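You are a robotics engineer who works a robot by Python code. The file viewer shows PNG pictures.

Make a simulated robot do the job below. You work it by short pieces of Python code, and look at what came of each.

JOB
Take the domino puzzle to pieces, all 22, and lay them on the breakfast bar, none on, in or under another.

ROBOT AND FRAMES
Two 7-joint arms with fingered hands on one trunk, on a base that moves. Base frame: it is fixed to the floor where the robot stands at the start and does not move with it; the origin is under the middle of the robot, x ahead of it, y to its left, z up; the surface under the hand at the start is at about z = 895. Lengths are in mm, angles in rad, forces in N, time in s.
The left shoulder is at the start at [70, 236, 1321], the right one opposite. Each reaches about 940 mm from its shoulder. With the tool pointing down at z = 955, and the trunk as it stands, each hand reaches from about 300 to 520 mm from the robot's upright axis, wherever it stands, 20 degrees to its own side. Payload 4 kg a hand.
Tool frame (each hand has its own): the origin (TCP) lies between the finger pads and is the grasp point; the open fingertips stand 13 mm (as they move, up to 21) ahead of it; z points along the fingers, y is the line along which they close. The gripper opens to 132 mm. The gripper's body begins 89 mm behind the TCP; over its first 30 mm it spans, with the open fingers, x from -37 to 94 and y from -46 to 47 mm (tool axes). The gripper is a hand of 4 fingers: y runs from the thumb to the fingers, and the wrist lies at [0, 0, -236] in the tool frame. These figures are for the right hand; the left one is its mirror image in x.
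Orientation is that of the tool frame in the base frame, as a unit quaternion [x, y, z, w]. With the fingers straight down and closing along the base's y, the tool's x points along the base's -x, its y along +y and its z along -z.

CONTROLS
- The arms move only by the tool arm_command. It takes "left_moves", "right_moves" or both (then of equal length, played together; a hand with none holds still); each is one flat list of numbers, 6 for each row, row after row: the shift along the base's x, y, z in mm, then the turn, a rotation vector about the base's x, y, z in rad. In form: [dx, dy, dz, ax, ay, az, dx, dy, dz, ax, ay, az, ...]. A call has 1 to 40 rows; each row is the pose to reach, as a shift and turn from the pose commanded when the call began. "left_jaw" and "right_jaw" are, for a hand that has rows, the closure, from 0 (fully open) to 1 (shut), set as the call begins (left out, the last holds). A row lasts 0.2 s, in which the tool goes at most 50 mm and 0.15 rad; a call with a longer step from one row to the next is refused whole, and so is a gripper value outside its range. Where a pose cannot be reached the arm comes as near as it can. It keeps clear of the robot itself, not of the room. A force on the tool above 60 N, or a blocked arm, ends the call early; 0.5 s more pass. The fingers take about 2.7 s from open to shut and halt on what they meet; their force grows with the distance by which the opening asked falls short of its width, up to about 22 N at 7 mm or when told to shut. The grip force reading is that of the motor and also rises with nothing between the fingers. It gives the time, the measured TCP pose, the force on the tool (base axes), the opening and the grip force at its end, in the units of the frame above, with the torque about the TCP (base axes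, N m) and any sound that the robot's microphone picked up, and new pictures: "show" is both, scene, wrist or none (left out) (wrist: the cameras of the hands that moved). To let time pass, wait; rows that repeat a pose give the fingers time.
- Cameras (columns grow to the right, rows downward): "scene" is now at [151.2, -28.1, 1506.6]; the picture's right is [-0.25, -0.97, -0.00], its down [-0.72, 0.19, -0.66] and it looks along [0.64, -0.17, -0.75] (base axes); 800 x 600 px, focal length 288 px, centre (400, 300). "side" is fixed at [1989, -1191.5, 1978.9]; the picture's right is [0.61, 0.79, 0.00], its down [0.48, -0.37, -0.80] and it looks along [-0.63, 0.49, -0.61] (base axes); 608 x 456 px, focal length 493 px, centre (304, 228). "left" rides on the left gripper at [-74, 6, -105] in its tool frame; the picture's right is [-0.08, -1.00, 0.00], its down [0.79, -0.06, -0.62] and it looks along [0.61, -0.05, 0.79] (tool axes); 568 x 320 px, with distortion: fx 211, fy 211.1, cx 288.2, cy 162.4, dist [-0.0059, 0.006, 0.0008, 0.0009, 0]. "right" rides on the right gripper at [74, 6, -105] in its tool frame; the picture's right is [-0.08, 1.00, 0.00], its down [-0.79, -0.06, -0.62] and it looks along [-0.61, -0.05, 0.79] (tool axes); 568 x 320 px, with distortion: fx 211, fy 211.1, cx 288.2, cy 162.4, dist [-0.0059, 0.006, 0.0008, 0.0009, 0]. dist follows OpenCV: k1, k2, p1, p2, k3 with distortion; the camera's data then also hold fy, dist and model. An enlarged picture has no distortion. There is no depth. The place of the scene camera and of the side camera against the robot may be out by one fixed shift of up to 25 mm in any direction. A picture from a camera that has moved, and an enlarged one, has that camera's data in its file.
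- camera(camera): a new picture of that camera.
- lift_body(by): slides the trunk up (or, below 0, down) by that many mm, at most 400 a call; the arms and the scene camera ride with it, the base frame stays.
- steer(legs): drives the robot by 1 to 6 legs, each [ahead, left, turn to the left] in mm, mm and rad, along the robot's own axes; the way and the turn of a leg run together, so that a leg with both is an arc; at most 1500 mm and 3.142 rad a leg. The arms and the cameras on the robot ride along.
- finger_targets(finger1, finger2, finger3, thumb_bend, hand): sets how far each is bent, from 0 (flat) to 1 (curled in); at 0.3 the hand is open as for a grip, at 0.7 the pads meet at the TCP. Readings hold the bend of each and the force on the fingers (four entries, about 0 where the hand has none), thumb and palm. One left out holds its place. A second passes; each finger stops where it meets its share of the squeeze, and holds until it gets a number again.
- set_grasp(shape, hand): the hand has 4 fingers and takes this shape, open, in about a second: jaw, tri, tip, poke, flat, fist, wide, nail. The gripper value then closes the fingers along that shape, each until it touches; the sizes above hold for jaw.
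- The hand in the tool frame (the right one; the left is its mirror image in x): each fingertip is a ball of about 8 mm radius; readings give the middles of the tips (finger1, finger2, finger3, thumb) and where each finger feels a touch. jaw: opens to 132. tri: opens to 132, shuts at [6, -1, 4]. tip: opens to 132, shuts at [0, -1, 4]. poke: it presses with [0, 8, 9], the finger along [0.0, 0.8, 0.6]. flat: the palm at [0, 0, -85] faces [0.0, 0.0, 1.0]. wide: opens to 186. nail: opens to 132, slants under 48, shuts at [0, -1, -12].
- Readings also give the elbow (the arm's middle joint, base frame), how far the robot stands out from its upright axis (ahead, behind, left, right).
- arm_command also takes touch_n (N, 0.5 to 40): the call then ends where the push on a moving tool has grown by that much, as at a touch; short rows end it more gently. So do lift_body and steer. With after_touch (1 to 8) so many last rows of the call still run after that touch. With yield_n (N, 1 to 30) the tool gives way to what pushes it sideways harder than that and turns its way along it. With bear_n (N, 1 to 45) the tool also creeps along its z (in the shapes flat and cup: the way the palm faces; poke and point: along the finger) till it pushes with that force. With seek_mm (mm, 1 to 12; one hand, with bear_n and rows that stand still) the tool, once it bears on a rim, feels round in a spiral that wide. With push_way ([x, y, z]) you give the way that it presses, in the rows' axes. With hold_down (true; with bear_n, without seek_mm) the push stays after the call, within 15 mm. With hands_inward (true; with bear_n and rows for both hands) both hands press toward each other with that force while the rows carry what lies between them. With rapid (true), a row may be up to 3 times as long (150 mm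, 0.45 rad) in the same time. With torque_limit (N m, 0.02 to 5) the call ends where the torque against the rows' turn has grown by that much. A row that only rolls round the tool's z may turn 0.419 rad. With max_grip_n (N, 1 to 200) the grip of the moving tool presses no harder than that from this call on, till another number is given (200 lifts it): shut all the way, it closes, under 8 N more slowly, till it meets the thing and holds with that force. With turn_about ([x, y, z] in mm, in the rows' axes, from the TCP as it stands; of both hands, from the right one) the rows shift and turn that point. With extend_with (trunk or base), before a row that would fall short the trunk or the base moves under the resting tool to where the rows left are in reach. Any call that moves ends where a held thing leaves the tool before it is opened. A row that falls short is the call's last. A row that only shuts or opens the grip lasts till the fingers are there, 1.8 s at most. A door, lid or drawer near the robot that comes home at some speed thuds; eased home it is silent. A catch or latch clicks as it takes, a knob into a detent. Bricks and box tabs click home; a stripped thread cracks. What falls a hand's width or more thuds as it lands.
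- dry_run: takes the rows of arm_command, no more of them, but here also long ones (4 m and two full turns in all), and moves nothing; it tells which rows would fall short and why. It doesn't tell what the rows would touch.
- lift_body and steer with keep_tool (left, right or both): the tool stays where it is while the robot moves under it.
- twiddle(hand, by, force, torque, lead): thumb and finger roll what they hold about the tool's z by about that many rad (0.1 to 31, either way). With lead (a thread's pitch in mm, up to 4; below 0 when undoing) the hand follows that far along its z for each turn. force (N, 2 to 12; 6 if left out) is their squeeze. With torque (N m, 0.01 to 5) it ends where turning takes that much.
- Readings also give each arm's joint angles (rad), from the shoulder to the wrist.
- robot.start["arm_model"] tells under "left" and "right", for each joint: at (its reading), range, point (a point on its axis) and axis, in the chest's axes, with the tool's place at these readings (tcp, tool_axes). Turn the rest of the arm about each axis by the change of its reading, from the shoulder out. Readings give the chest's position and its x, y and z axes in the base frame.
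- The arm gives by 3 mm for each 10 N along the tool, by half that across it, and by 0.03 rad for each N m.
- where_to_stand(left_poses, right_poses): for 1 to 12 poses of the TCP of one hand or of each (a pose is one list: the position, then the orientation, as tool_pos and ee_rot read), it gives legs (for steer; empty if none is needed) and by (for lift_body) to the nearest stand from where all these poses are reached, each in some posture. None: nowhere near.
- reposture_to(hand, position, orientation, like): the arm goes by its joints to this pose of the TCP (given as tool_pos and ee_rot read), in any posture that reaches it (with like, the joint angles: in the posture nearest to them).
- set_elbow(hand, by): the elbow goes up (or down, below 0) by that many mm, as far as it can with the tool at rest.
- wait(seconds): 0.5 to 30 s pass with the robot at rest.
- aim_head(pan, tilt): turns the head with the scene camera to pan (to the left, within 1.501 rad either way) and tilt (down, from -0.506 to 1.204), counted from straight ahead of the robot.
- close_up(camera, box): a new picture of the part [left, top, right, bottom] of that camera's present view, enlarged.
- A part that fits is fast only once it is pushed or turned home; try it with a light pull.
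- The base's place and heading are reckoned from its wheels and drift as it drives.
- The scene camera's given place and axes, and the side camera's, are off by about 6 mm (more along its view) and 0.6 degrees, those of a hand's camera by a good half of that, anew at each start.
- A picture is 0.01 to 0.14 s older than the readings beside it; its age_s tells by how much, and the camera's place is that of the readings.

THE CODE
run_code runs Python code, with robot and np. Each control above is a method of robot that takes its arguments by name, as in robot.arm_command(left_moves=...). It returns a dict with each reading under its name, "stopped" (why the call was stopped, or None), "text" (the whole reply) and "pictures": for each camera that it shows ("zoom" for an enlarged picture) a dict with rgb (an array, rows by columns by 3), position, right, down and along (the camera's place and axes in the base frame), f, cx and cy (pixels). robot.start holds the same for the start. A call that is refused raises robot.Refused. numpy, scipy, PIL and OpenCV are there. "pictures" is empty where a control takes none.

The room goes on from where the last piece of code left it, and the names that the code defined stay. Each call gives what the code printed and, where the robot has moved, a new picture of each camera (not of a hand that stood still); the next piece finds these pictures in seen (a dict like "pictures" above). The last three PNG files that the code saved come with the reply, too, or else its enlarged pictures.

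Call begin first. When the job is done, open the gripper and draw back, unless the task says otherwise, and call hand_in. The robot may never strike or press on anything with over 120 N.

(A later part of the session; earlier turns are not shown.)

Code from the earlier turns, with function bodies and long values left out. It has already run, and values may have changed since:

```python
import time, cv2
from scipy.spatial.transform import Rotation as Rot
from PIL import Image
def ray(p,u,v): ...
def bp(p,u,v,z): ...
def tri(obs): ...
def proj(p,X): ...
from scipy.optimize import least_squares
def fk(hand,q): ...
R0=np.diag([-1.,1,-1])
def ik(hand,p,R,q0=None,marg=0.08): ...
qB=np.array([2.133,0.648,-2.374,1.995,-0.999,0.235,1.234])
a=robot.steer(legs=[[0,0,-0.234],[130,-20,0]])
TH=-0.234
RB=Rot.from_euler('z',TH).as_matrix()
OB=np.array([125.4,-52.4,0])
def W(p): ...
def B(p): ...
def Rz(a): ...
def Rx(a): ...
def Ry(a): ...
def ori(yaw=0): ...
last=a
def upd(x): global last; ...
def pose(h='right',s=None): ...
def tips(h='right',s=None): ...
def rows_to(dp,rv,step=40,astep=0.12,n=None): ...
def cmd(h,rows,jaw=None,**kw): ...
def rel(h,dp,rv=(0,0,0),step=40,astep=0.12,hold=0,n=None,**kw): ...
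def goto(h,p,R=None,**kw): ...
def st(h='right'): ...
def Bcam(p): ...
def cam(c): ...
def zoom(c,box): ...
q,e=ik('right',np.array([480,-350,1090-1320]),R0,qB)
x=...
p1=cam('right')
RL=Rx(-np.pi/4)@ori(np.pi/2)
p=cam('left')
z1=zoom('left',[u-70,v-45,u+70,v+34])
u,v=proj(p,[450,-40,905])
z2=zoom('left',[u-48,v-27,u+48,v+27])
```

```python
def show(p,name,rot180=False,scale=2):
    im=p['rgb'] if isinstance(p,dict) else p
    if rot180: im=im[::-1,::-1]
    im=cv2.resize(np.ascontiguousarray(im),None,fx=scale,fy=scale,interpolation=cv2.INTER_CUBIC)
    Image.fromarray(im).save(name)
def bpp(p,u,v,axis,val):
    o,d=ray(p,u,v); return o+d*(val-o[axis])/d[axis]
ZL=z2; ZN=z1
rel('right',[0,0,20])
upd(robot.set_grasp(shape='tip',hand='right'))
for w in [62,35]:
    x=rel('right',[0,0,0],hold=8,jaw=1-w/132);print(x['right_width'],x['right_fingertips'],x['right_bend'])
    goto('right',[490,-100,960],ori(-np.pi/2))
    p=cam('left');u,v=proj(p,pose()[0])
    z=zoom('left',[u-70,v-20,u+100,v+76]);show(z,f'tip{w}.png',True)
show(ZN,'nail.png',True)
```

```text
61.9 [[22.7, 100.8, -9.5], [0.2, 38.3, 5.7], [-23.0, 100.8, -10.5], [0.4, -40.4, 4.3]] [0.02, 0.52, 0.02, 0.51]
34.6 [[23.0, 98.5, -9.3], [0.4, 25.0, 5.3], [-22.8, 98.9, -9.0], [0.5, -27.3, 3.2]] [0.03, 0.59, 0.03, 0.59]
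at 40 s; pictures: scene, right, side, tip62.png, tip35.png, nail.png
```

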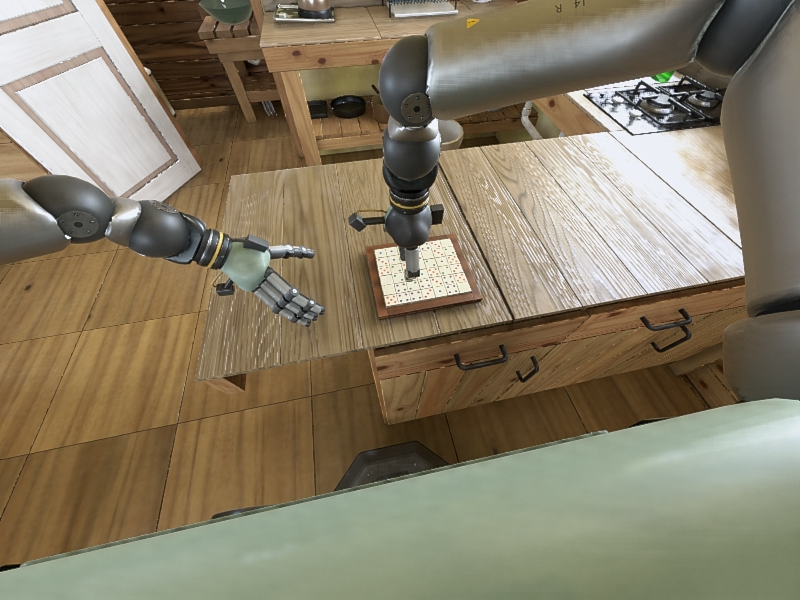

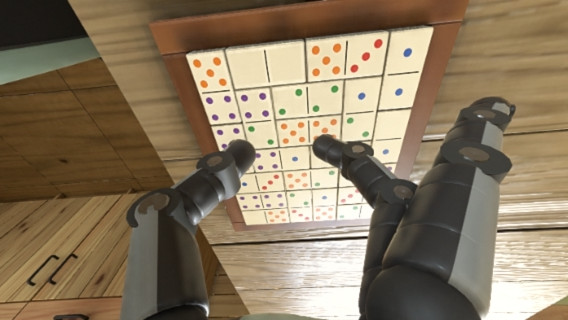

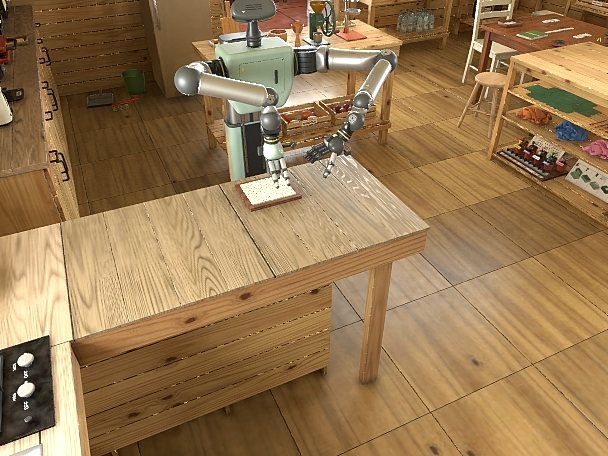

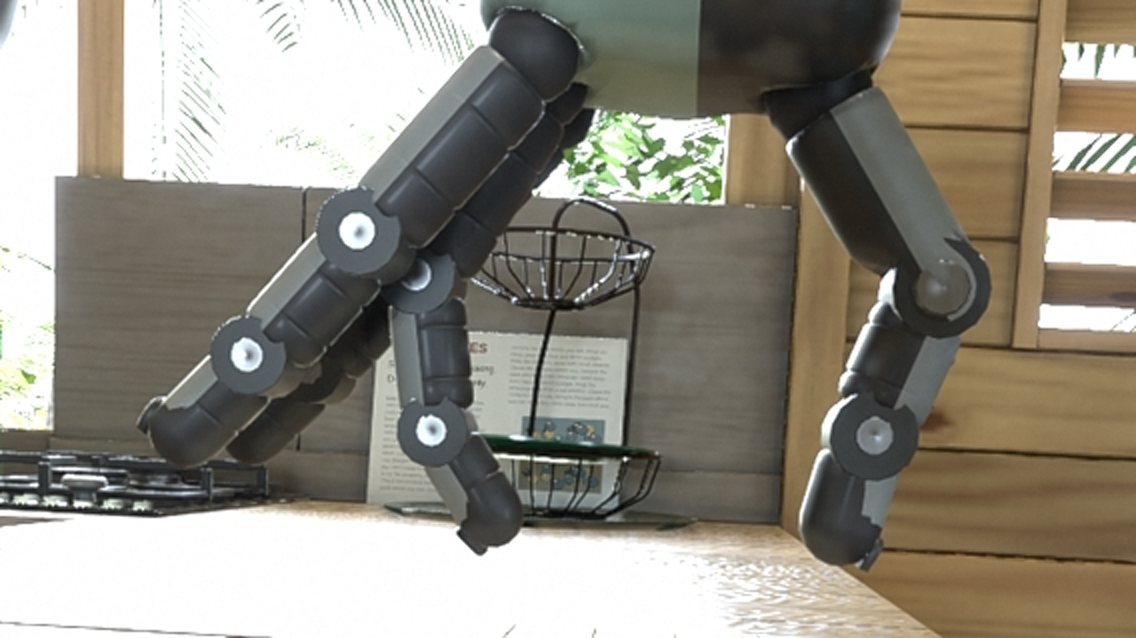

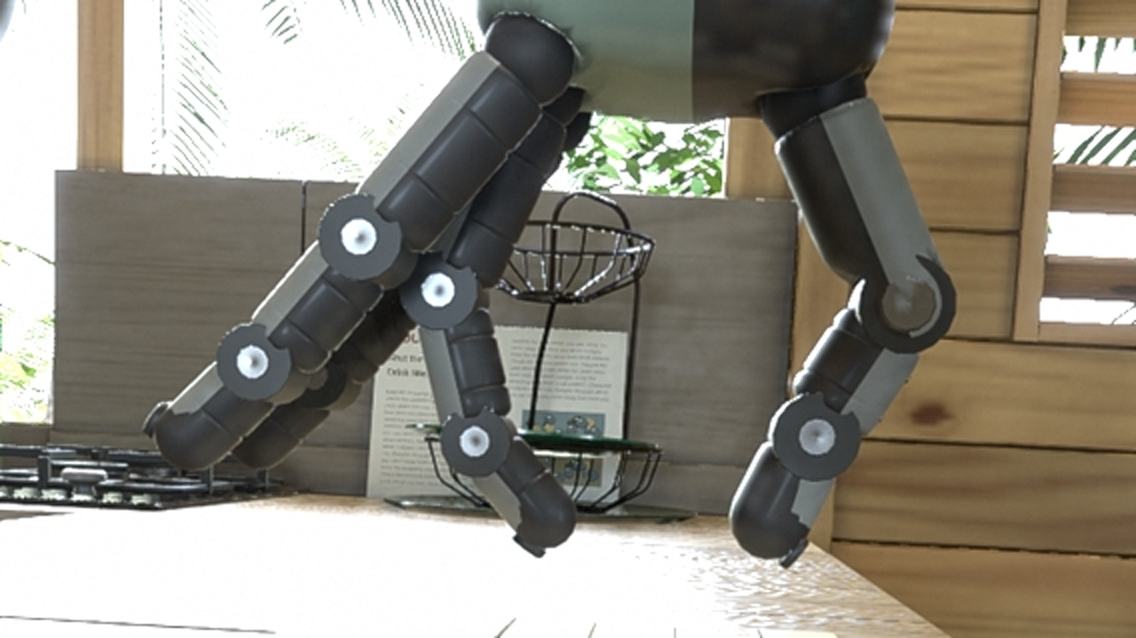

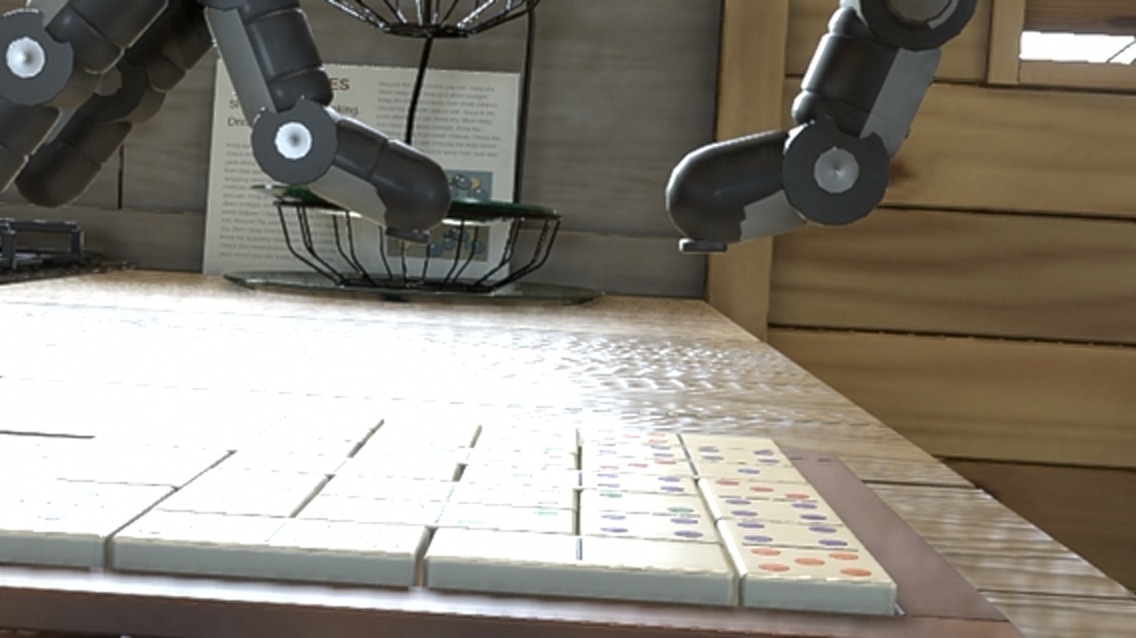

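```python
t0=time.time()
goto('left',[490,130,1020],RL)
goto('left',[460,250,1080],ori(np.pi/2));st('left')
CAL=[]
def snap(h='right'):
    upd(robot.wait(seconds=0.5))
    p=cam(h); P,R=pose(h); p['P']=P;p['R']=R; return p
rel('right',[0,0,20],jaw=0.0)
for pos,yaw,tilt in [([520,-130,985],-1.0,0),([480,-135,985],0,0),([520,-135,1030],0,0),([500,-135,1000],0,0.3),([510,-150,985],0.8,0),([515,-170,985],1.57,0),([515,-140,1030],1.57,0),([535,-150,990],2.4,0),([550,-135,990],3.1,0)]:
    goto('right',pos,Ry(tilt)@ori(yaw)); CAL.append(snap()); st(); print(last['right_joint angles'])
print(time.time()-t0)
Image.fromarray(np.vstack([np.hstack([c['rgb'] for c in CAL[i:i+3]]) for i in (0,3,6)])).save('cal.png')
```

```text
left p [ 460.2  251.1 1079.3] rv [-0.001  0.009  1.567] F [ 0.08 -1.21  0.  ] w 132.0 ff [0.1, 0.0, 0.0, 0.1, 0.0, 0.0] t 42.3
right p [ 522.2 -129.   983.1] rv [ 0.005 -0.004 -0.996] F [-0.2  -0.25 -0.11] w 131.1 ff [0.0, 0.0, 0.1, 0.0, 0.0, 0.0] t 45.0
[2.035, 0.452, -2.042, 1.805, -1.222, 0.337, 2.307]
right p [ 478.6 -137.2  984.8] rv [ 0.    -0.002 -0.005] F [ 0.07 -0.   -0.34] w 131.1 ff [0.0, 0.0, 0.0, 0.0, 0.0, 0.0] t 47.7
[2.138, 0.487, -2.122, 1.988, -1.129, 0.344, 1.44]
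right p [ 519.9 -134.  1030.4] rv [0.002 0.002 0.003] F [-0.41  0.   -0.48] w 131.1 ff [0.1, 0.0, 0.1, 0.0, 0.0, 0.1] t 49.1
[2.187, 0.435, -2.108, 1.813, -1.189, 0.475, 1.311]
right p [ 501.2 -135.3  999.2] rv [-0.     0.295 -0.003] F [-0.07 -0.11 -0.27] w 131.1 ff [0.0, 0.0, 0.0, 0.0, 0.0, 0.0] t 51.2
[2.087, 0.318, -2.199, 1.587, -1.246, 0.752, 1.145]
right p [ 508.8 -150.4  984.6] rv [-0.003  0.006  0.8  ] F [-0.04  0.12 -0.23] w 131.1 ff [0.1, 0.0, 0.0, 0.0, 0.0, 0.0] t 53.8
[2.161, 0.459, -2.206, 1.885, -1.084, 0.393, 0.55]
right p [ 514.7 -170.2  986. ] rv [ 0.001 -0.004  1.572] F [-0.61 -0.38 -0.01] w 131.1 ff [0.0, 0.0, 0.1, 0.1, 0.0, 0.0] t 56.2
[2.155, 0.51, -2.204, 1.876, -1.11, 0.382, -0.283]
right p [ 514.9 -138.2 1031.4] rv [ 0.    -0.002  1.572] F [-0.42  0.19 -0.22] w 131.1 ff [0.0, 0.0, 0.0, 0.0, 0.0, 0.0] t 57.5
[2.208, 0.447, -2.133, 1.841, -1.166, 0.475, -0.246]
right p [ 535.3 -151.1  988.2] rv [0.002 0.003 2.395] F [-0.49  0.06  0.49] w 131.1 ff [0.0, 0.1, 0.0, 0.0, 0.1, 0.0] t 59.8
[2.147, 0.424, -2.218, 1.777, -1.091, 0.431, -1.114]
right p [ 551.3 -137.   991.4] rv [0.003 0.003 3.099] F [ 0.12 -0.06  0.15] w 131.1 ff [0.0, 0.0, 0.1, 0.0, 0.1, 0.0] t 61.9
[2.129, 0.368, -2.218, 1.702, -1.084, 0.457, -1.824]
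61.70909285545349
at 62 s; pictures: scene, right, left, side, cal.png
```

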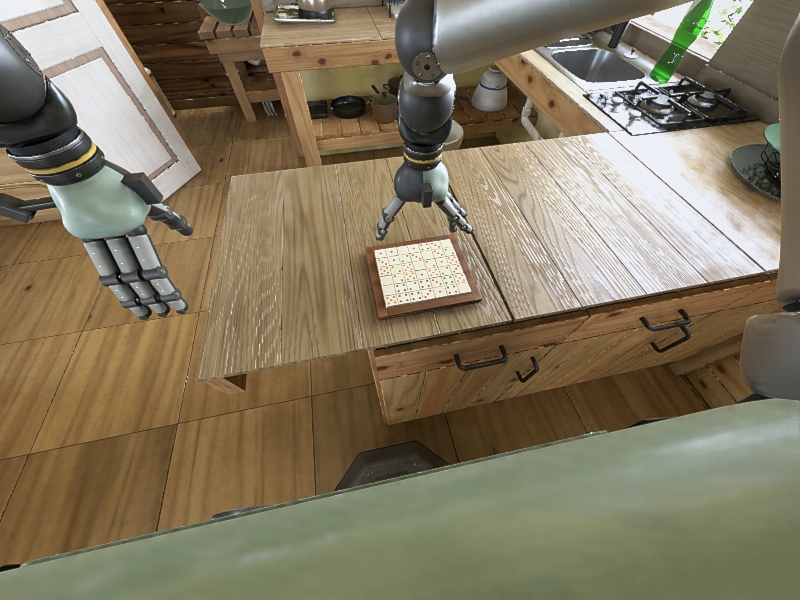

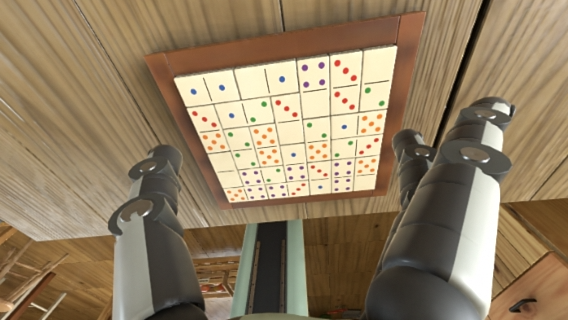

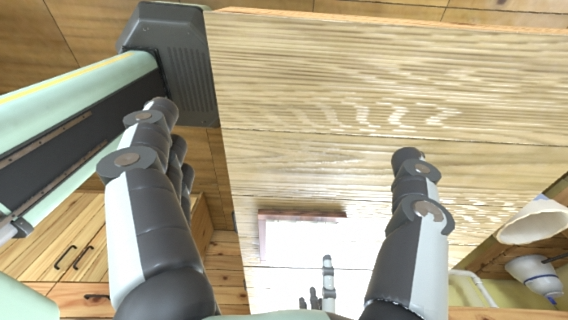

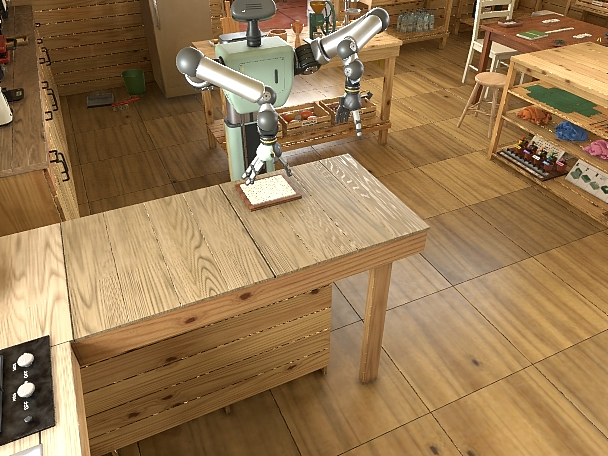

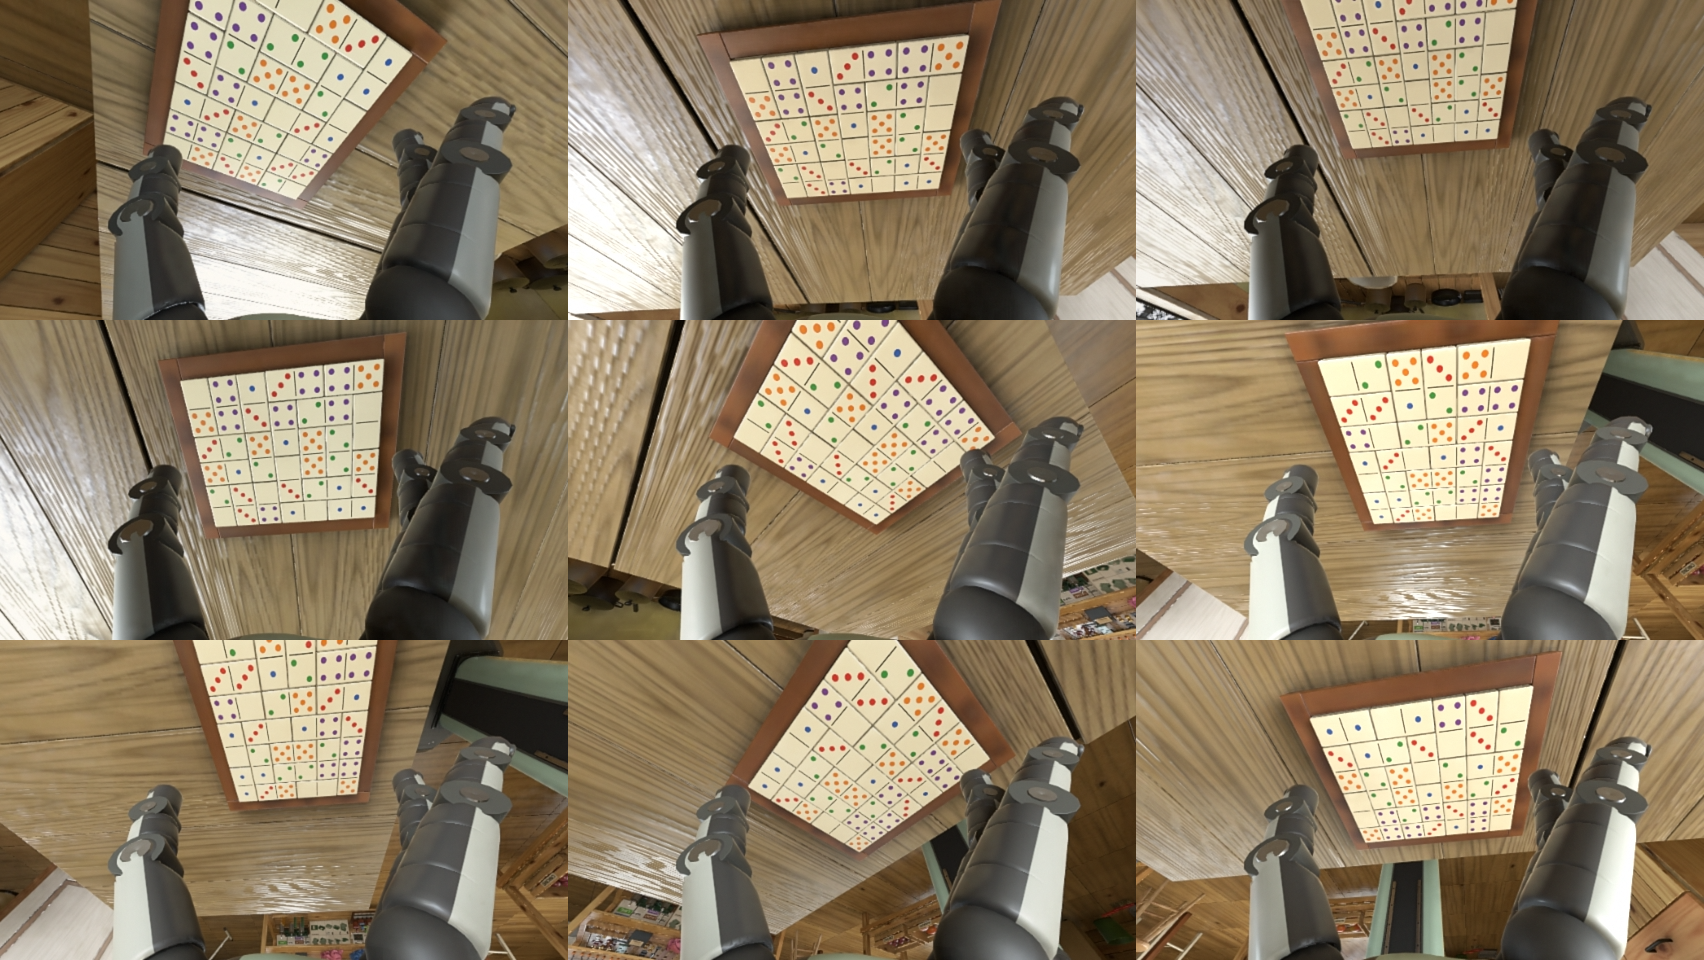

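```python
from scipy import ndimage as ndi
from scipy.spatial import cKDTree
def projN(p,X):
    d=X-p['position']; z=d@p['along']; z=np.where(z>1,z,1e-3); x=d@p['right']/z; y=d@p['down']/z
    if p.get('dist') is not None:
        k1,k2,p1,p2,k3=p['dist']; r2=np.minimum(x*x+y*y,10); k=1+k1*r2+k2*r2*r2+k3*r2**3
        x,y=x*k+2*p1*x*y+p2*(r2+2*x*x), y*k+p1*(r2+2*y*y)+2*p2*x*y
    return np.stack([p['cx']+p['f']*x,p['cy']+p.get('fy',p['f'])*y],-1)
def ortho(p,z,x0,x1,y0,y1,s=4):
    xs=x1-np.arange(int((x1-x0)*s))/s; ys=y1-np.arange(int((y1-y0)*s))/s
    X,Y=np.meshgrid(xs,ys,indexing='ij'); uv=projN(p,np.stack([X,Y,np.full_like(X,z)],-1)).astype(np.float32)
    return cv2.remap(p['rgb'],uv[...,0],uv[...,1],cv2.INTER_CUBIC)
def pips(p,z,box,s=4):
    im=ortho(p,z,*box,s).astype(np.float32)
    k=cv2.getStructuringElement(cv2.MORPH_ELLIPSE,(int(9*s)|1,)*2)
    g=im[...,1]*0.6+im[...,2]*0.2+im[...,0]*0.2
    g=cv2.GaussianBlur(g,(0,0),1)
    bg=cv2.morphologyEx(g,cv2.MORPH_CLOSE,k)
    m=((bg-g)>0.15*bg)&(bg>150)
    m=cv2.morphologyEx(m.astype(np.uint8),cv2.MORPH_OPEN,cv2.getStructuringElement(cv2.MORPH_ELLIPSE,(int(3.3*s)|1,)*2))
    lab,n=ndi.label(m);out=[]
    for i,sl in enumerate(ndi.find_objects(lab)):
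        mm=lab[sl]==i+1;A=mm.sum()/s/s
        h,w=mm.shape
        if not(12<A<42 and max(h,w)/s<8):continue
        rr,cc=np.nonzero(mm);r_=rr.mean()+sl[0].start;c_=cc.mean()+sl[1].start
        col=im[int(r_)-2:int(r_)+3,int(c_)-2:int(c_)+3].reshape(-1,3).mean(0)
        if np.isnan(col).any():continue
        hsv=cv2.cvtColor(np.uint8([[col]]),cv2.COLOR_RGB2HSV)[0,0];H,S_=int(hsv[0])*2,int(hsv[1])
        if S_<50:continue
        cl=3 if (H<12 or H>330) else 5 if H<40 else 0 if H<70 else 2 if H<160 else 1 if H<245 else 4
        if cl: out.append([box[1]-r_/s,box[3]-c_/s,cl])
    return np.array(out).reshape(-1,3)
BOX=(410,630,-260,-20)
PP=[pips(c,913,BOX) for c in CAL]
print([ (len(q),[int((q[:,2]==k).sum()) for k in range(1,6)]) for q in PP])
for q in PP: print(q[q[:,2]==1][:,:2].round(1).tolist())
Image.fromarray(np.hstack([ortho(CAL[i],913,*BOX,3) for i in (3,8)])).save('o.png')
```

```text
[(98, [7, 14, 21, 26, 30]), (108, [7, 14, 17, 27, 43]), (92, [7, 14, 15, 22, 34]), (105, [7, 14, 21, 28, 35]), (101, [7, 14, 18, 26, 36]), (105, [7, 14, 18, 28, 38]), (95, [7, 13, 16, 28, 31]), (105, [7, 14, 21, 27, 36]), (105, [7, 14, 21, 24, 39])]
[[572.3, -139.4], [571.7, -87.1], [571.4, -61.6], [545.7, -88.0], [520.6, -192.8], [493.7, -140.5], [442.4, -167.1]]
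[[577.4, -138.9], [576.7, -61.0], [576.9, -86.6], [550.8, -87.4], [525.7, -192.1], [498.7, -139.9], [447.4, -166.5]]
[[576.6, -138.6], [575.8, -61.0], [576.0, -86.5], [550.0, -87.4], [525.0, -191.7], [498.2, -139.6], [447.2, -166.2]]
[[575.7, -139.0], [575.4, -86.7], [575.0, -60.9], [549.1, -87.4], [523.7, -192.3], [496.8, -140.0], [445.4, -166.5]]
[[579.2, -135.4], [578.6, -56.7], [578.8, -82.6], [552.5, -83.5], [527.0, -189.1], [499.9, -136.4], [448.1, -163.3]]
[[576.7, -134.2], [576.1, -82.0], [575.9, -56.3], [550.1, -82.8], [525.2, -187.3], [498.3, -135.2], [447.1, -161.9]]
[[577.9, -133.7], [577.4, -81.3], [577.1, -55.7], [551.2, -82.2], [526.3, -187.2], [499.3, -134.9], [447.8, -161.8]]
[[576.5, -131.1], [575.9, -78.8], [575.6, -53.1], [549.8, -79.6], [524.9, -184.5], [497.9, -132.3], [446.3, -159.0]]
[[572.0, -131.5], [571.4, -79.3], [571.2, -53.8], [545.2, -80.1], [520.0, -185.1], [493.0, -132.6], [441.0, -159.5]]
at 62 s; pictures: o.png
```

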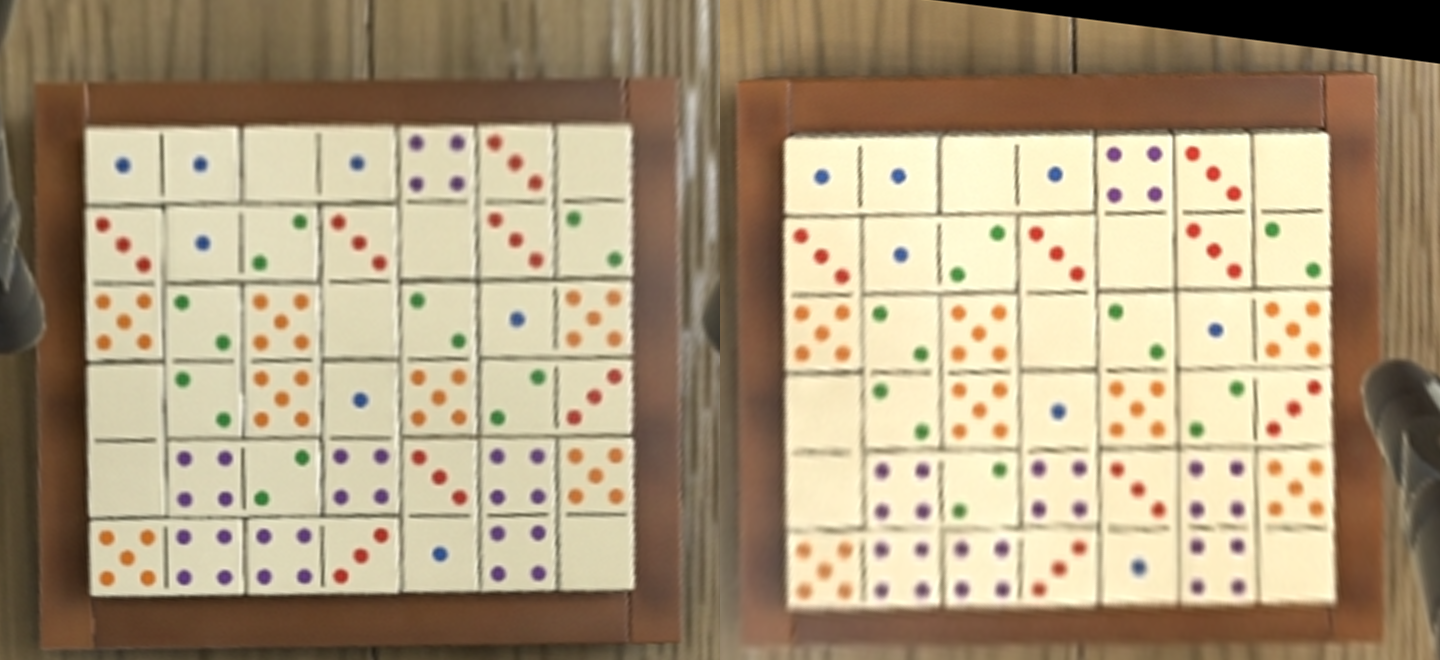

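```python
ref=PP[3]
def match(q,ref):
    b=q[q[:,2]==1][:,:2];rb=ref[ref[:,2]==1][:,:2]
    d,i=cKDTree(rb).query(b);off=np.median(rb[i]-b,axis=0)
    d,i=cKDTree(ref[:,:2]).query(q[:,:2]+off)
    return [(k,i[k]) for k in range(len(q)) if d[k]<2]
def corr(p,c):
    q=dict(p);R=p['R'];dR=R@Rot.from_rotvec(c[3:6]).as_matrix()@R.T
    q['position']=p['position']+R@c[:3]
    for k in('right','down','along'): q[k]=dR@p[k]
    return q
def calib(CAL,PP,ref,z0=913,prior=0.05):
    OBS=[]
    for c,q in zip(CAL,PP):
        m=np.array(match(q,ref)); uv=projN(c,np.c_[q[m[:,0],:2],np.full(len(m),z0)]); OBS.append((m[:,1],uv))
    def f(x):
        X=np.c_[x[7:].reshape(-1,2),np.full(len(ref),x[6])]
        return np.r_[np.concatenate([(projN(corr(c,x[:6]),X[i])-uv).ravel() for c,(i,uv) in zip(CAL,OBS)]),x[:3]*prior*10,x[3:6]*100]
    s=least_squares(f,np.r_[np.zeros(6),z0,ref[:,:2].ravel()],loss='soft_l1')
    return s
s=calib(CAL,PP,ref);print(s.x[:7],np.std(s.fun))
CC={'right':s.x[:6].copy()};ZT=s.x[6];PIP=np.c_[s.x[7:].reshape(-1,2),ref[:,2]]
for c in CAL:
    q=pips(corr(c,CC['right']),ZT,BOX);m=np.array(match(q,PIP));e=q[m[:,0],:2]-PIP[m[:,1],:2];print(e.mean(0),e.std(0))
c=CAL[1];print(c['R'].T@(c['position']-c['P']))
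print(PIP[PIP[:,2]==1])
```

```text
[  1.246   4.092  -2.783   0.003   0.001   0.003 917.303] 0.6282061525573548
[-0.385 -0.247] [0.133 0.079]
[0.418 0.018] [0.121 0.17 ]
[0.277 0.237] [0.142 0.174]
[-0.001 -0.107] [0.137 0.175]
[0.069 0.859] [0.31  0.324]
[-1.018 -1.171] [0.221 0.214]
[-0.056 -0.428] [0.129 0.182]
[1.383 0.218] [0.144 0.15 ]
[-0.666  0.404] [0.211 0.196]
[  73.308    7.362 -104.444]
[[ 574.139 -135.545    1.   ]
 [ 573.661  -83.735    1.   ]
 [ 573.409  -58.379    1.   ]
 [ 547.727  -84.487    1.   ]
 [ 522.703 -188.401    1.   ]
 [ 496.028 -136.413    1.   ]
 [ 445.035 -162.758    1.   ]]
at 62 s; pictures: none, as the robot has not moved
```

```python
DL,DW=50.8,25.4
PAT={0:[],1:[(0,0)],2:[(1,1),(-1,-1)],3:[(1,1),(0,0),(-1,-1)],4:[(1,1),(-1,-1),(1,-1),(-1,1)],5:[(1,1),(-1,-1),(1,-1),(-1,1),(0,0)]}
COL={1:(.25,.42,.8),2:(.3,.62,.35),3:(.85,.25,.25),4:(.45,.3,.65),5:(.97,.6,.3)}
spec={'A':(1,1,1,1.5,1),'B':(0,1,1,3.5,1),'C':(4,0,1.5,5,0),'D':(3,3,1.5,6,0),'E':(0,2,1.5,7,0),'F':(3,5,2.5,1,0),'G':(1,2,2,2.5,1),'H':(3,0,2.5,4,0),'I':(2,2,3.5,2,0),'J':(5,5,3.5,3,0),'K':(2,5,3.5,5,0),'L':(1,5,3,6.5,1),'M':(0,0,4.5,1,0),'N':(1,4,4.5,4,0),'O':(2,3,4,6.5,1),'P':(4,2,5,2.5,1),'Q':(3,1,5.5,5,0),'R':(4,4,5.5,6,0),'S':(5,0,5.5,7,0),'T':(5,4,6,1.5,1),'U':(4,3,6,3.5,1)}
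def cell(r,c): return np.array([573.3-(r-1)*25.85+(c-1)*0.2,-58.0-(c-1)*25.9-(r-1)*0.2])
DOM={k:np.r_[cell(s_[2],s_[3]),s_[4]*np.pi/2+0.008] for k,s_ in spec.items()}
SS=3
ga,gb=np.meshgrid(np.arange(-24,24.01,1/SS),np.arange(-11.33,11.34,1/SS),indexing='ij')
def templ(k):
    im=np.ones(ga.shape+(3,),np.float32)
    for v,sg in zip(spec[k][:2],(1,-1)):
        for i,j in PAT[v]:
            m=np.clip((2.75-np.hypot(ga-sg*12.7-6.75*i,gb-6.75*j))*SS+.5,0,1)[...,None]; im=im*(1-m)+m*np.array(COL[v])
    m=(np.clip((0.45-abs(ga))*SS+.5,0,1)*np.clip((10.2-abs(gb))*SS+.5,0,1))[...,None]; im=im*(1-m*0.8)
    return cv2.GaussianBlur(im.astype(np.float32),(0,0),0.55*SS)
TM={k:templ(k) for k in spec}
def ncc(a_,b_):
    a_=a_-a_.mean((0,1));b_=b_-b_.mean((0,1));return (a_*b_).sum()/np.sqrt((a_*a_).sum()*(b_*b_).sum()+1e-9)
def patch(p,d,z,ea=0,eb=0):
    A_,B_=(ga,gb) if not ea else np.meshgrid(np.arange(-24-ea,24.01+ea,1/SS),np.arange(-11.33-eb,11.34+eb,1/SS),indexing='ij')
    c,s_=np.cos(d[2]),np.sin(d[2])
    uv=projN(p,np.stack([d[0]+c*A_-s_*B_,d[1]+s_*A_+c*B_,np.full_like(A_,z)],-1)).astype(np.float32)
    return cv2.remap(p['rgb'].astype(np.float32),uv[...,0],uv[...,1],cv2.INTER_LINEAR)
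from scipy.optimize import minimize
def locate(p,k,d0=None,z=None,rad=5,dth=0.12):
    z=ZT if z is None else z; d0=DOM[k] if d0 is None else np.array(d0,float); best=(-2,None)
    for t in np.arange(-dth,dth+1e-6,0.04):
        d=d0+[0,0,t]; M=cv2.matchTemplate(patch(p,d,z,rad,rad),TM[k],cv2.TM_CCOEFF_NORMED)
        i,j=np.unravel_index(np.argmax(M),M.shape)
        if M[i,j]>best[0]:
            a_,b_=i/SS-rad,j/SS-rad;c,s_=np.cos(d[2]),np.sin(d[2]);best=(M[i,j],d+[c*a_-s_*b_,s_*a_+c*b_,0])
    sc=np.array([1,1,0.04]);x0=best[1]
    o=minimize(lambda x:-ncc(patch(p,x0+x*sc,z),TM[k]),np.zeros(3),method='Nelder-Mead',options=dict(initial_simplex=np.r_[np.zeros((1,3)),np.eye(3)*0.4],xatol=0.03,fatol=1e-4))
    return x0+o.x*sc,-o.fun
def corners(d,L=DL,Wd=DW):
    c,s_=np.cos(d[2]),np.sin(d[2]);return np.array([[d[0]+c*i*L/2-s_*j*Wd/2,d[1]+s_*i*L/2+c*j*Wd/2] for i,j in((1,1),(1,-1),(-1,-1),(-1,1))])
def overlay(p,box,z=None,keys=None,s=4,pts=()):
    im=ortho(p,ZT if z is None else z,*box,s).copy()
    f=lambda X:(int(round((box[3]-X[1])*s)),int(round((box[1]-X[0])*s)))
    for k in (DOM if keys is None else keys):
        cv2.polylines(im,[np.array([f(c) for c in corners(DOM[k])])],True,(0,255,255),1)
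        cv2.putText(im,k,(f(DOM[k])[0]-6,f(DOM[k])[1]+6),0,0.6,(255,0,255),2)
    for X in pts: cv2.circle(im,f(X),int(8*s),(255,255,0),1)
    return im
cs=[corr(CAL[i],CC['right']) for i in (1,3,5,8)]
for k in spec:
    o=[locate(c,k) for c in cs]; DOM[k]=np.mean([x[0] for x in o],0); print(k,DOM[k],np.round([x[1] for x in o],2))
DOM0={k:v.copy() for k,v in DOM.items()}
Image.fromarray(overlay(cs[1],BOX)).save('o.png')
```

```text
A [573.233 -71.383   1.581] [0.94 0.96 0.9  0.97]
B [ 573.628 -123.132    1.581] [0.92 0.95 0.93 0.97]
C [ 561.063 -162.157    0.01 ] [0.94 0.96 0.97 0.97]
D [ 561.21  -188.029    0.007] [0.93 0.95 0.97 0.97]
E [ 561.457 -213.976    0.006] [0.92 0.96 0.97 0.98]
F [534.232 -58.676   0.007] [0.93 0.95 0.93 0.95]
G [547.534 -97.457   1.579] [0.95 0.96 0.94 0.97]
H [ 534.872 -136.502    0.014] [0.94 0.95 0.96 0.97]
I [508.592 -84.785   0.008] [0.97 0.97 0.96 0.96]
J [ 508.761 -110.691    0.008] [0.94 0.95 0.95 0.95]
K [ 509.209 -162.503    0.008] [0.95 0.96 0.97 0.96]
L [ 522.457 -201.246    1.58 ] [0.93 0.95 0.97 0.96]
M [482.379 -59.323   0.006] [0.88 0.97 0.91 0.84]
N [ 483.088 -136.811    0.008] [0.97 0.97 0.97 0.96]
O [ 496.581 -201.454    1.578] [0.95 0.96 0.97 0.96]
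P [469.79  -98.009   1.579] [0.97 0.97 0.95 0.96]
Q [ 457.4   -162.929    0.011] [0.96 0.97 0.97 0.94]
R [ 457.604 -188.793    0.008] [0.97 0.97 0.97 0.95]
S [ 457.806 -214.717    0.011] [0.93 0.95 0.96 0.92]
T [443.665 -72.321   1.579] [0.96 0.97 0.93 0.93]
U [ 444.111 -124.119    1.578] [0.96 0.97 0.96 0.95]
at 62 s; pictures: o.png
```

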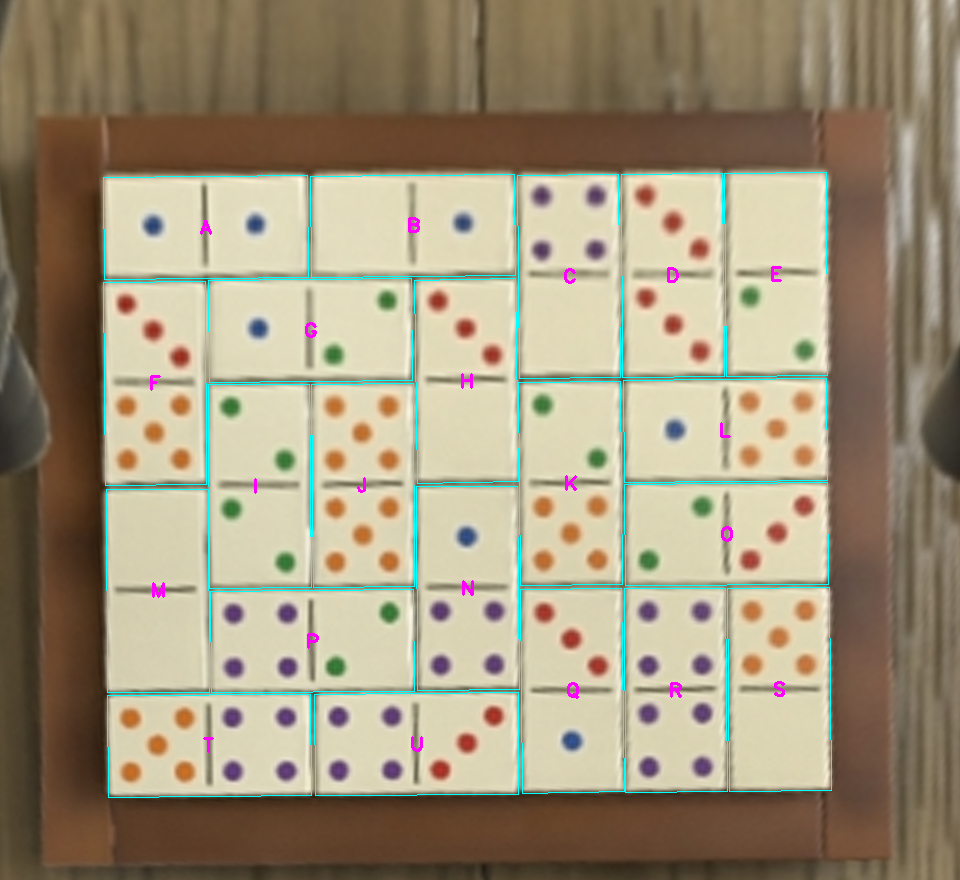

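```python
def J(w): return float(np.clip(1-w/132,0,1))
goto('right',[510,-137,975],ori(np.pi/2),jaw=J(35));st()
goto('right',[510,-137,940],ori(np.pi/2),step=15,hold=2);st();print(tips())
x=rel('right',[0,0,-20],step=1.5,touch_n=2);st();print(tips());print(x['text'])
upd(robot.wait(seconds=0.7));st()
rel('right',[0,0,30])
goto('right',[510,-340,960],ori(np.pi/2))
goto('right',[510,-340,922],ori(np.pi/2),step=15,hold=2);st()
x=rel('right',[0,0,-20],step=1.5,touch_n=2);st();print(tips())
upd(robot.wait(seconds=0.7));st()
rel('right',[0,0,60]);st()
```

```text
right p [ 507.9 -136.1  973.9] rv [-0.     0.002  1.572] F [-0.51 -0.43  0.2 ] w 33.6 ff [0.1, 0.0, 0.0, 0.0, 0.1, 0.0] t 64.9
right p [ 510.1 -136.1  939.3] rv [-0.     0.002  1.574] F [-0.07  0.02 -0.16] w 34.2 ff [0.0, 0.0, 0.0, 0.1, 0.1, 0.0] t 66.2
[[ 406.952 -159.231  951.564]
 [ 484.86  -135.624  934.53 ]
 [ 407.615 -113.729  951.492]
 [ 537.165 -136.364  936.367]]
STOP: stopped in row 9 (right hand): the force on the tool changed by as much as was asked; the commanded pose now lies on the row's line, as far along as the tool got
right p [ 511.3 -137.3  929.6] rv [-0.     0.002  1.574] F [-0.1  -0.44 -0.5 ] w 34.2 ff [0.0, 0.1, 0.0, 0.0, 0.0, 0.0] t 68.6
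[[ 408.152 -160.385  941.864]
 [ 486.06  -136.777  924.83 ]
 [ 408.815 -114.882  941.792]
 [ 538.365 -137.517  926.667]]
time: 68.6
left_tool_pos: [632.8, 85.3, 1080.0]
left_ee_rot: [-0.617, 0.787, 0.0, -0.005]
left_wrist_force: [0.8, 0.3, 0.7]
left_ft_torque: [0.01, 0.0, -0.03]
left_width: 132.0
left_grip_force: 0.0
left_shape: jaw
left_bend: [0.3, 0.3, 0.3, 0.3]
left_finger forces: [0.1, 0.1, 0.1, 0.1, 0.0, 0.0]
left_fingertips: [[-22.6, 74.2, 5.2], [0.1, 73.9, 4.8], [23.1, 74.3, 5.4], [0.3, -75.8, 4.7]]
left_joint angles: [2.405, 0.789, -2.162, 2.054, -1.347, 0.517, -0.419]
left_elbow: [484.8, 339.3, 1424.9]
right_tool_pos: [590.9, -304.5, 929.6]
right_ee_rot: [-0.621, 0.784, 0.0, -0.001]
right_wrist_force: [-0.2, -0.4, -0.5]
right_ft_torque: [0.01, -0.01, -0.04]
right_width: 34.2
right_grip_force: 0.0
right_shape: tip
right_bend: [0.02, 0.6, 0.02, 0.6]
right_finger forces: [0.0, 0.1, 0.0, 0.0, 0.0, 0.0]
right_fingertips: [[22.8, 103.2, -12.1], [-0.6, 25.2, 4.8], [-22.7, 102.4, -12.1], [0.3, -27.1, 2.9]]
right_joint angles: [1.909, 0.483, -2.03, 1.827, -1.211, 0.213, -0.265]
right_elbow: [404.6, -501.5, 1337.0]
right joints allow a turn about the tool's z of: [3.316, -2.967]
trunk travel left (down, up): [-720.0, 220.0]
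robot x, y, heading: [125.3, -52.3, -0.242]
stands out: [582.0, 288.0, 544.0, 447.0]
chest position: [127.6, -51.3, 1240.0]
chest axes: [[0.9717, -0.2361, -0.0036], [0.2361, 0.9717, -0.0005], [0.0036, -0.0004, 1.0]]
head pan, tilt: [-0.199, 0.998]
stopped in row 9 (right hand): the force on the tool changed by as much as was asked; the commanded pose now lies on the row's line, as far along as the tool got
right p [ 511.4 -137.4  929.6] rv [-0.     0.002  1.574] F [ 0.05 -0.09  0.06] w 34.2 ff [0.1, 0.1, 0.0, 0.0, 0.0, 0.1] t 69.3
right p [ 510.6 -340.4  921.1] rv [ 0.005 -0.002  1.577] F [ 0.27  0.06 -0.38] w 34.2 ff [0.1, 0.0, 0.1, 0.0, 0.1, 0.0] t 73.3
STOP: stopped in row 11 (right hand): the force on the tool changed by as much as was asked; the commanded pose now lies on the row's line, as far along as the tool got
right p [ 511.1 -340.3  908.9] rv [ 0.005 -0.002  1.577] F [-0.36  0.22 -0.4 ] w 34.2 ff [0.0, 0.1, 0.1, 0.1, 0.1, 0.0] t 76.1
[[ 408.083 -363.707  921.102]
 [ 485.913 -339.785  904.15 ]
 [ 408.619 -318.203  921.285]
 [ 538.221 -340.389  905.948]]
right p [ 508.8 -339.7  909.8] rv [ 0.005 -0.002  1.577] F [0.19 0.17 0.42] w 34.2 ff [0.0, 0.0, 0.0, 0.1, 0.1, 0.1] t 76.8
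right p [ 509.5 -340.7  970.8] rv [ 0.005 -0.002  1.577] F [-0.22 -0.36 -0.2 ] w 34.2 ff [0.0, 0.0, 0.0, 0.1, 0.1, 0.0] t 77.6
at 78 s; pictures: scene, right, side
```

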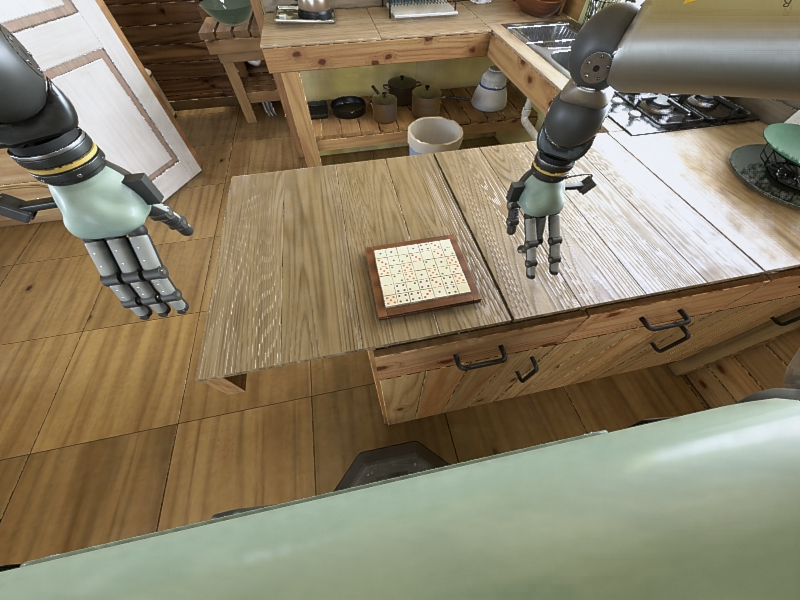

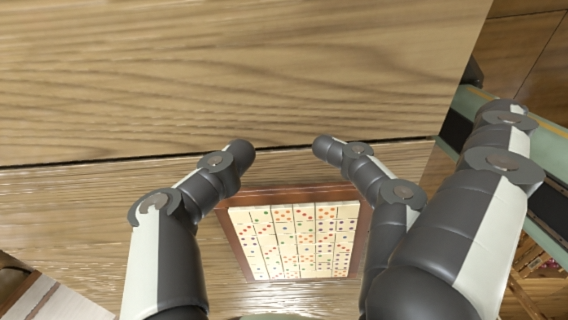

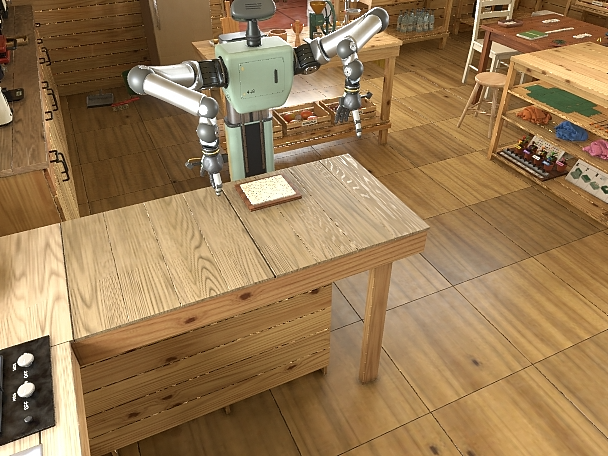

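```python
for nm,uv,yy in [('tray bottom',(150,115),-30),('split',(150,150),-30),('rim top',(150,182),-30),('dom at rim',(250,208),-46.8),('dom top',(250,231),-46.8)]:
    print(nm,bpp(ZL,*uv,1,yy))
x=upd(robot.finger_targets(finger1=1,finger2=0.0,finger3=1,thumb_bend=0.0,hand='left'))
x=upd(robot.wait(seconds=2))
print(x['left_fingertips'],x['left_bend'])
goto('left',[450,150,1000],ori(np.pi));st('left');print(last['left_joint angles']);print(tips('left'))
p=cam('scene');u,v=proj(p,pose('left')[0]);z=zoom('scene',[u-80,v-80,u+80,v+40])
```

```text
tray bottom [424.33  -30.    899.803]
split [424.976 -30.    907.003]
rim top [425.563 -30.    913.543]
dom at rim [443.096 -46.8   913.609]
dom top [443.497 -46.8   918.606]
[[-22.8, -22.4, -26.4], [-0.5, 103.3, -14.0], [23.0, -22.0, -25.3], [0.6, -98.9, -11.6]] [0.91, 0.0, 0.91, 0.3]
left p [ 450.8  150.  1000.4] rv [ 0.004 -0.006  3.137] F [ 0.14 -0.17 -0.3 ] w 72.3 ff [0.1, 0.0, 0.0, 0.0, 0.1, 0.1] t 85.0
[2.131, 0.581, -2.033, 2.101, -1.222, 0.328, 1.471]
[[ 428.108  171.655 1044.337]
 [ 449.866   46.668 1014.015]
 [ 473.91   172.047 1044.426]
 [ 451.879  248.868 1012.368]]
at 85 s; pictures: scene, left, side, 086_zoom.png
```

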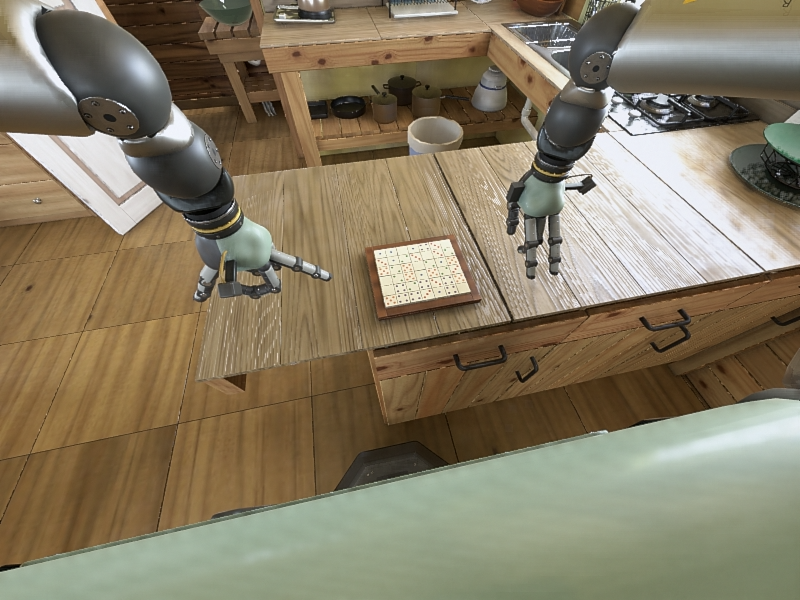

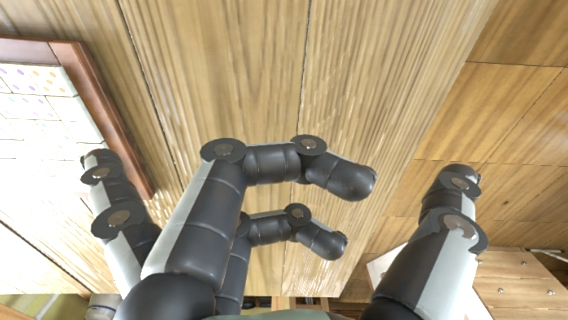

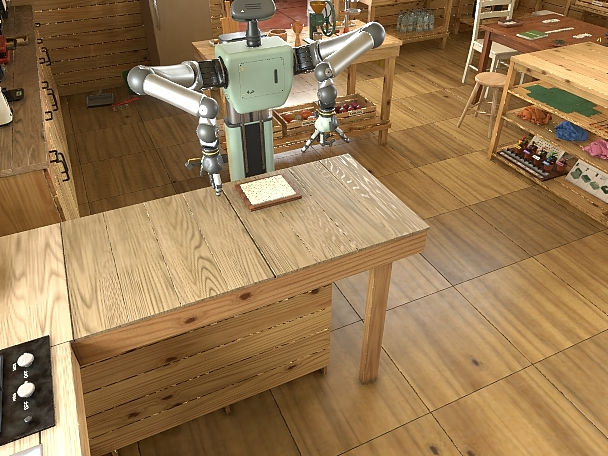

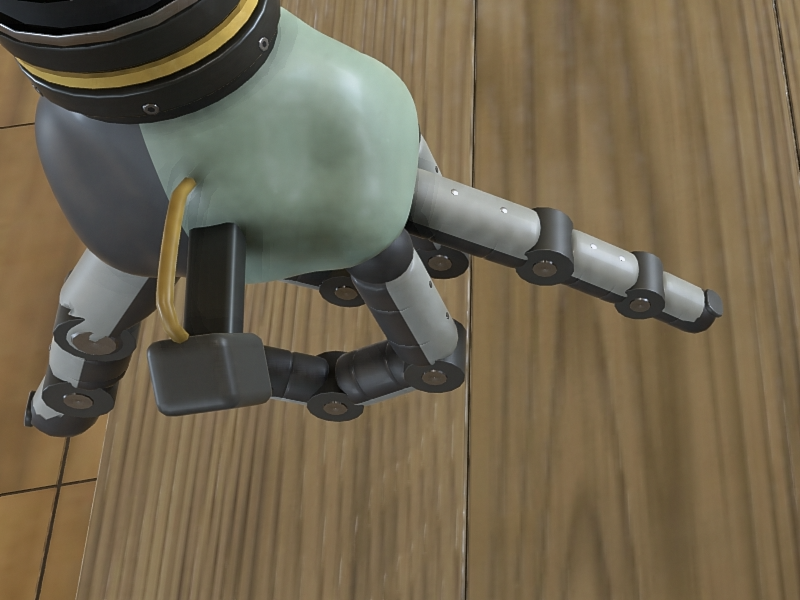

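```python
def gotip(h,i,target,R,**kw):
    t=np.array(last[h+'_fingertips'][i]); return goto(h,np.array(target,float)-R@t,R,**kw)
RLp=Rx(0.08)@ori(np.pi)
RRt=Rx(0.42)@ori(np.pi/2)
print(RRt[:,2],RLp@np.array(last['left_fingertips']).T)
goto('right',[444,-110,985],RRt,jaw=J(38));st()
gotip('left',1,[443.5,-35,960],RLp);st('left')
gotip('left',1,[443.5,-35,927],RLp,step=15,hold=2);st('left');print(tips('left'))
def rsnap(): return corr(snap('right'),CC['right'])
p=rsnap();u,v=projN(p,tips('left')[1]);print(u,v)
z=zoom('right',[u-64,v-40,u+64,v+32])
```

```text
[ 0.     0.408 -0.913] [[ -22.9     -0.5     22.9      0.6  ]
 [  18.13  -104.088   18.712   97.657]
 [  45.394    5.7     45.641   19.466]]
right p [ 443.8 -107.4  985.6] rv [ 0.321 -0.322  1.543] F [-0.29  0.34 -0.7 ] w 37.1 ff [0.1, 0.1, 0.1, 0.0, 0.0, 0.0] t 86.8
left p [443.   68.4 953.6] rv [-0.002  0.123 -3.136] F [-0.56 -0.24  0.  ] w 72.3 ff [0.1, 0.0, 0.1, 0.0, 0.0, 0.1] t 87.9
left p [446.3  68.1 922.4] rv [-0.002  0.123 -3.136] F [ 0.36 -0.11  0.22] w 72.3 ff [0.0, 0.1, 0.0, 0.0, 0.0, 0.1] t 89.0
[[423.348  86.257 967.788]
 [446.129 -35.948 928.268]
 [469.146  86.997 967.988]
 [446.547 165.822 941.709]]
288.6455451386773 142.4542856020871
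at 90 s; pictures: scene, right, left, side, 093_zoom.png
```

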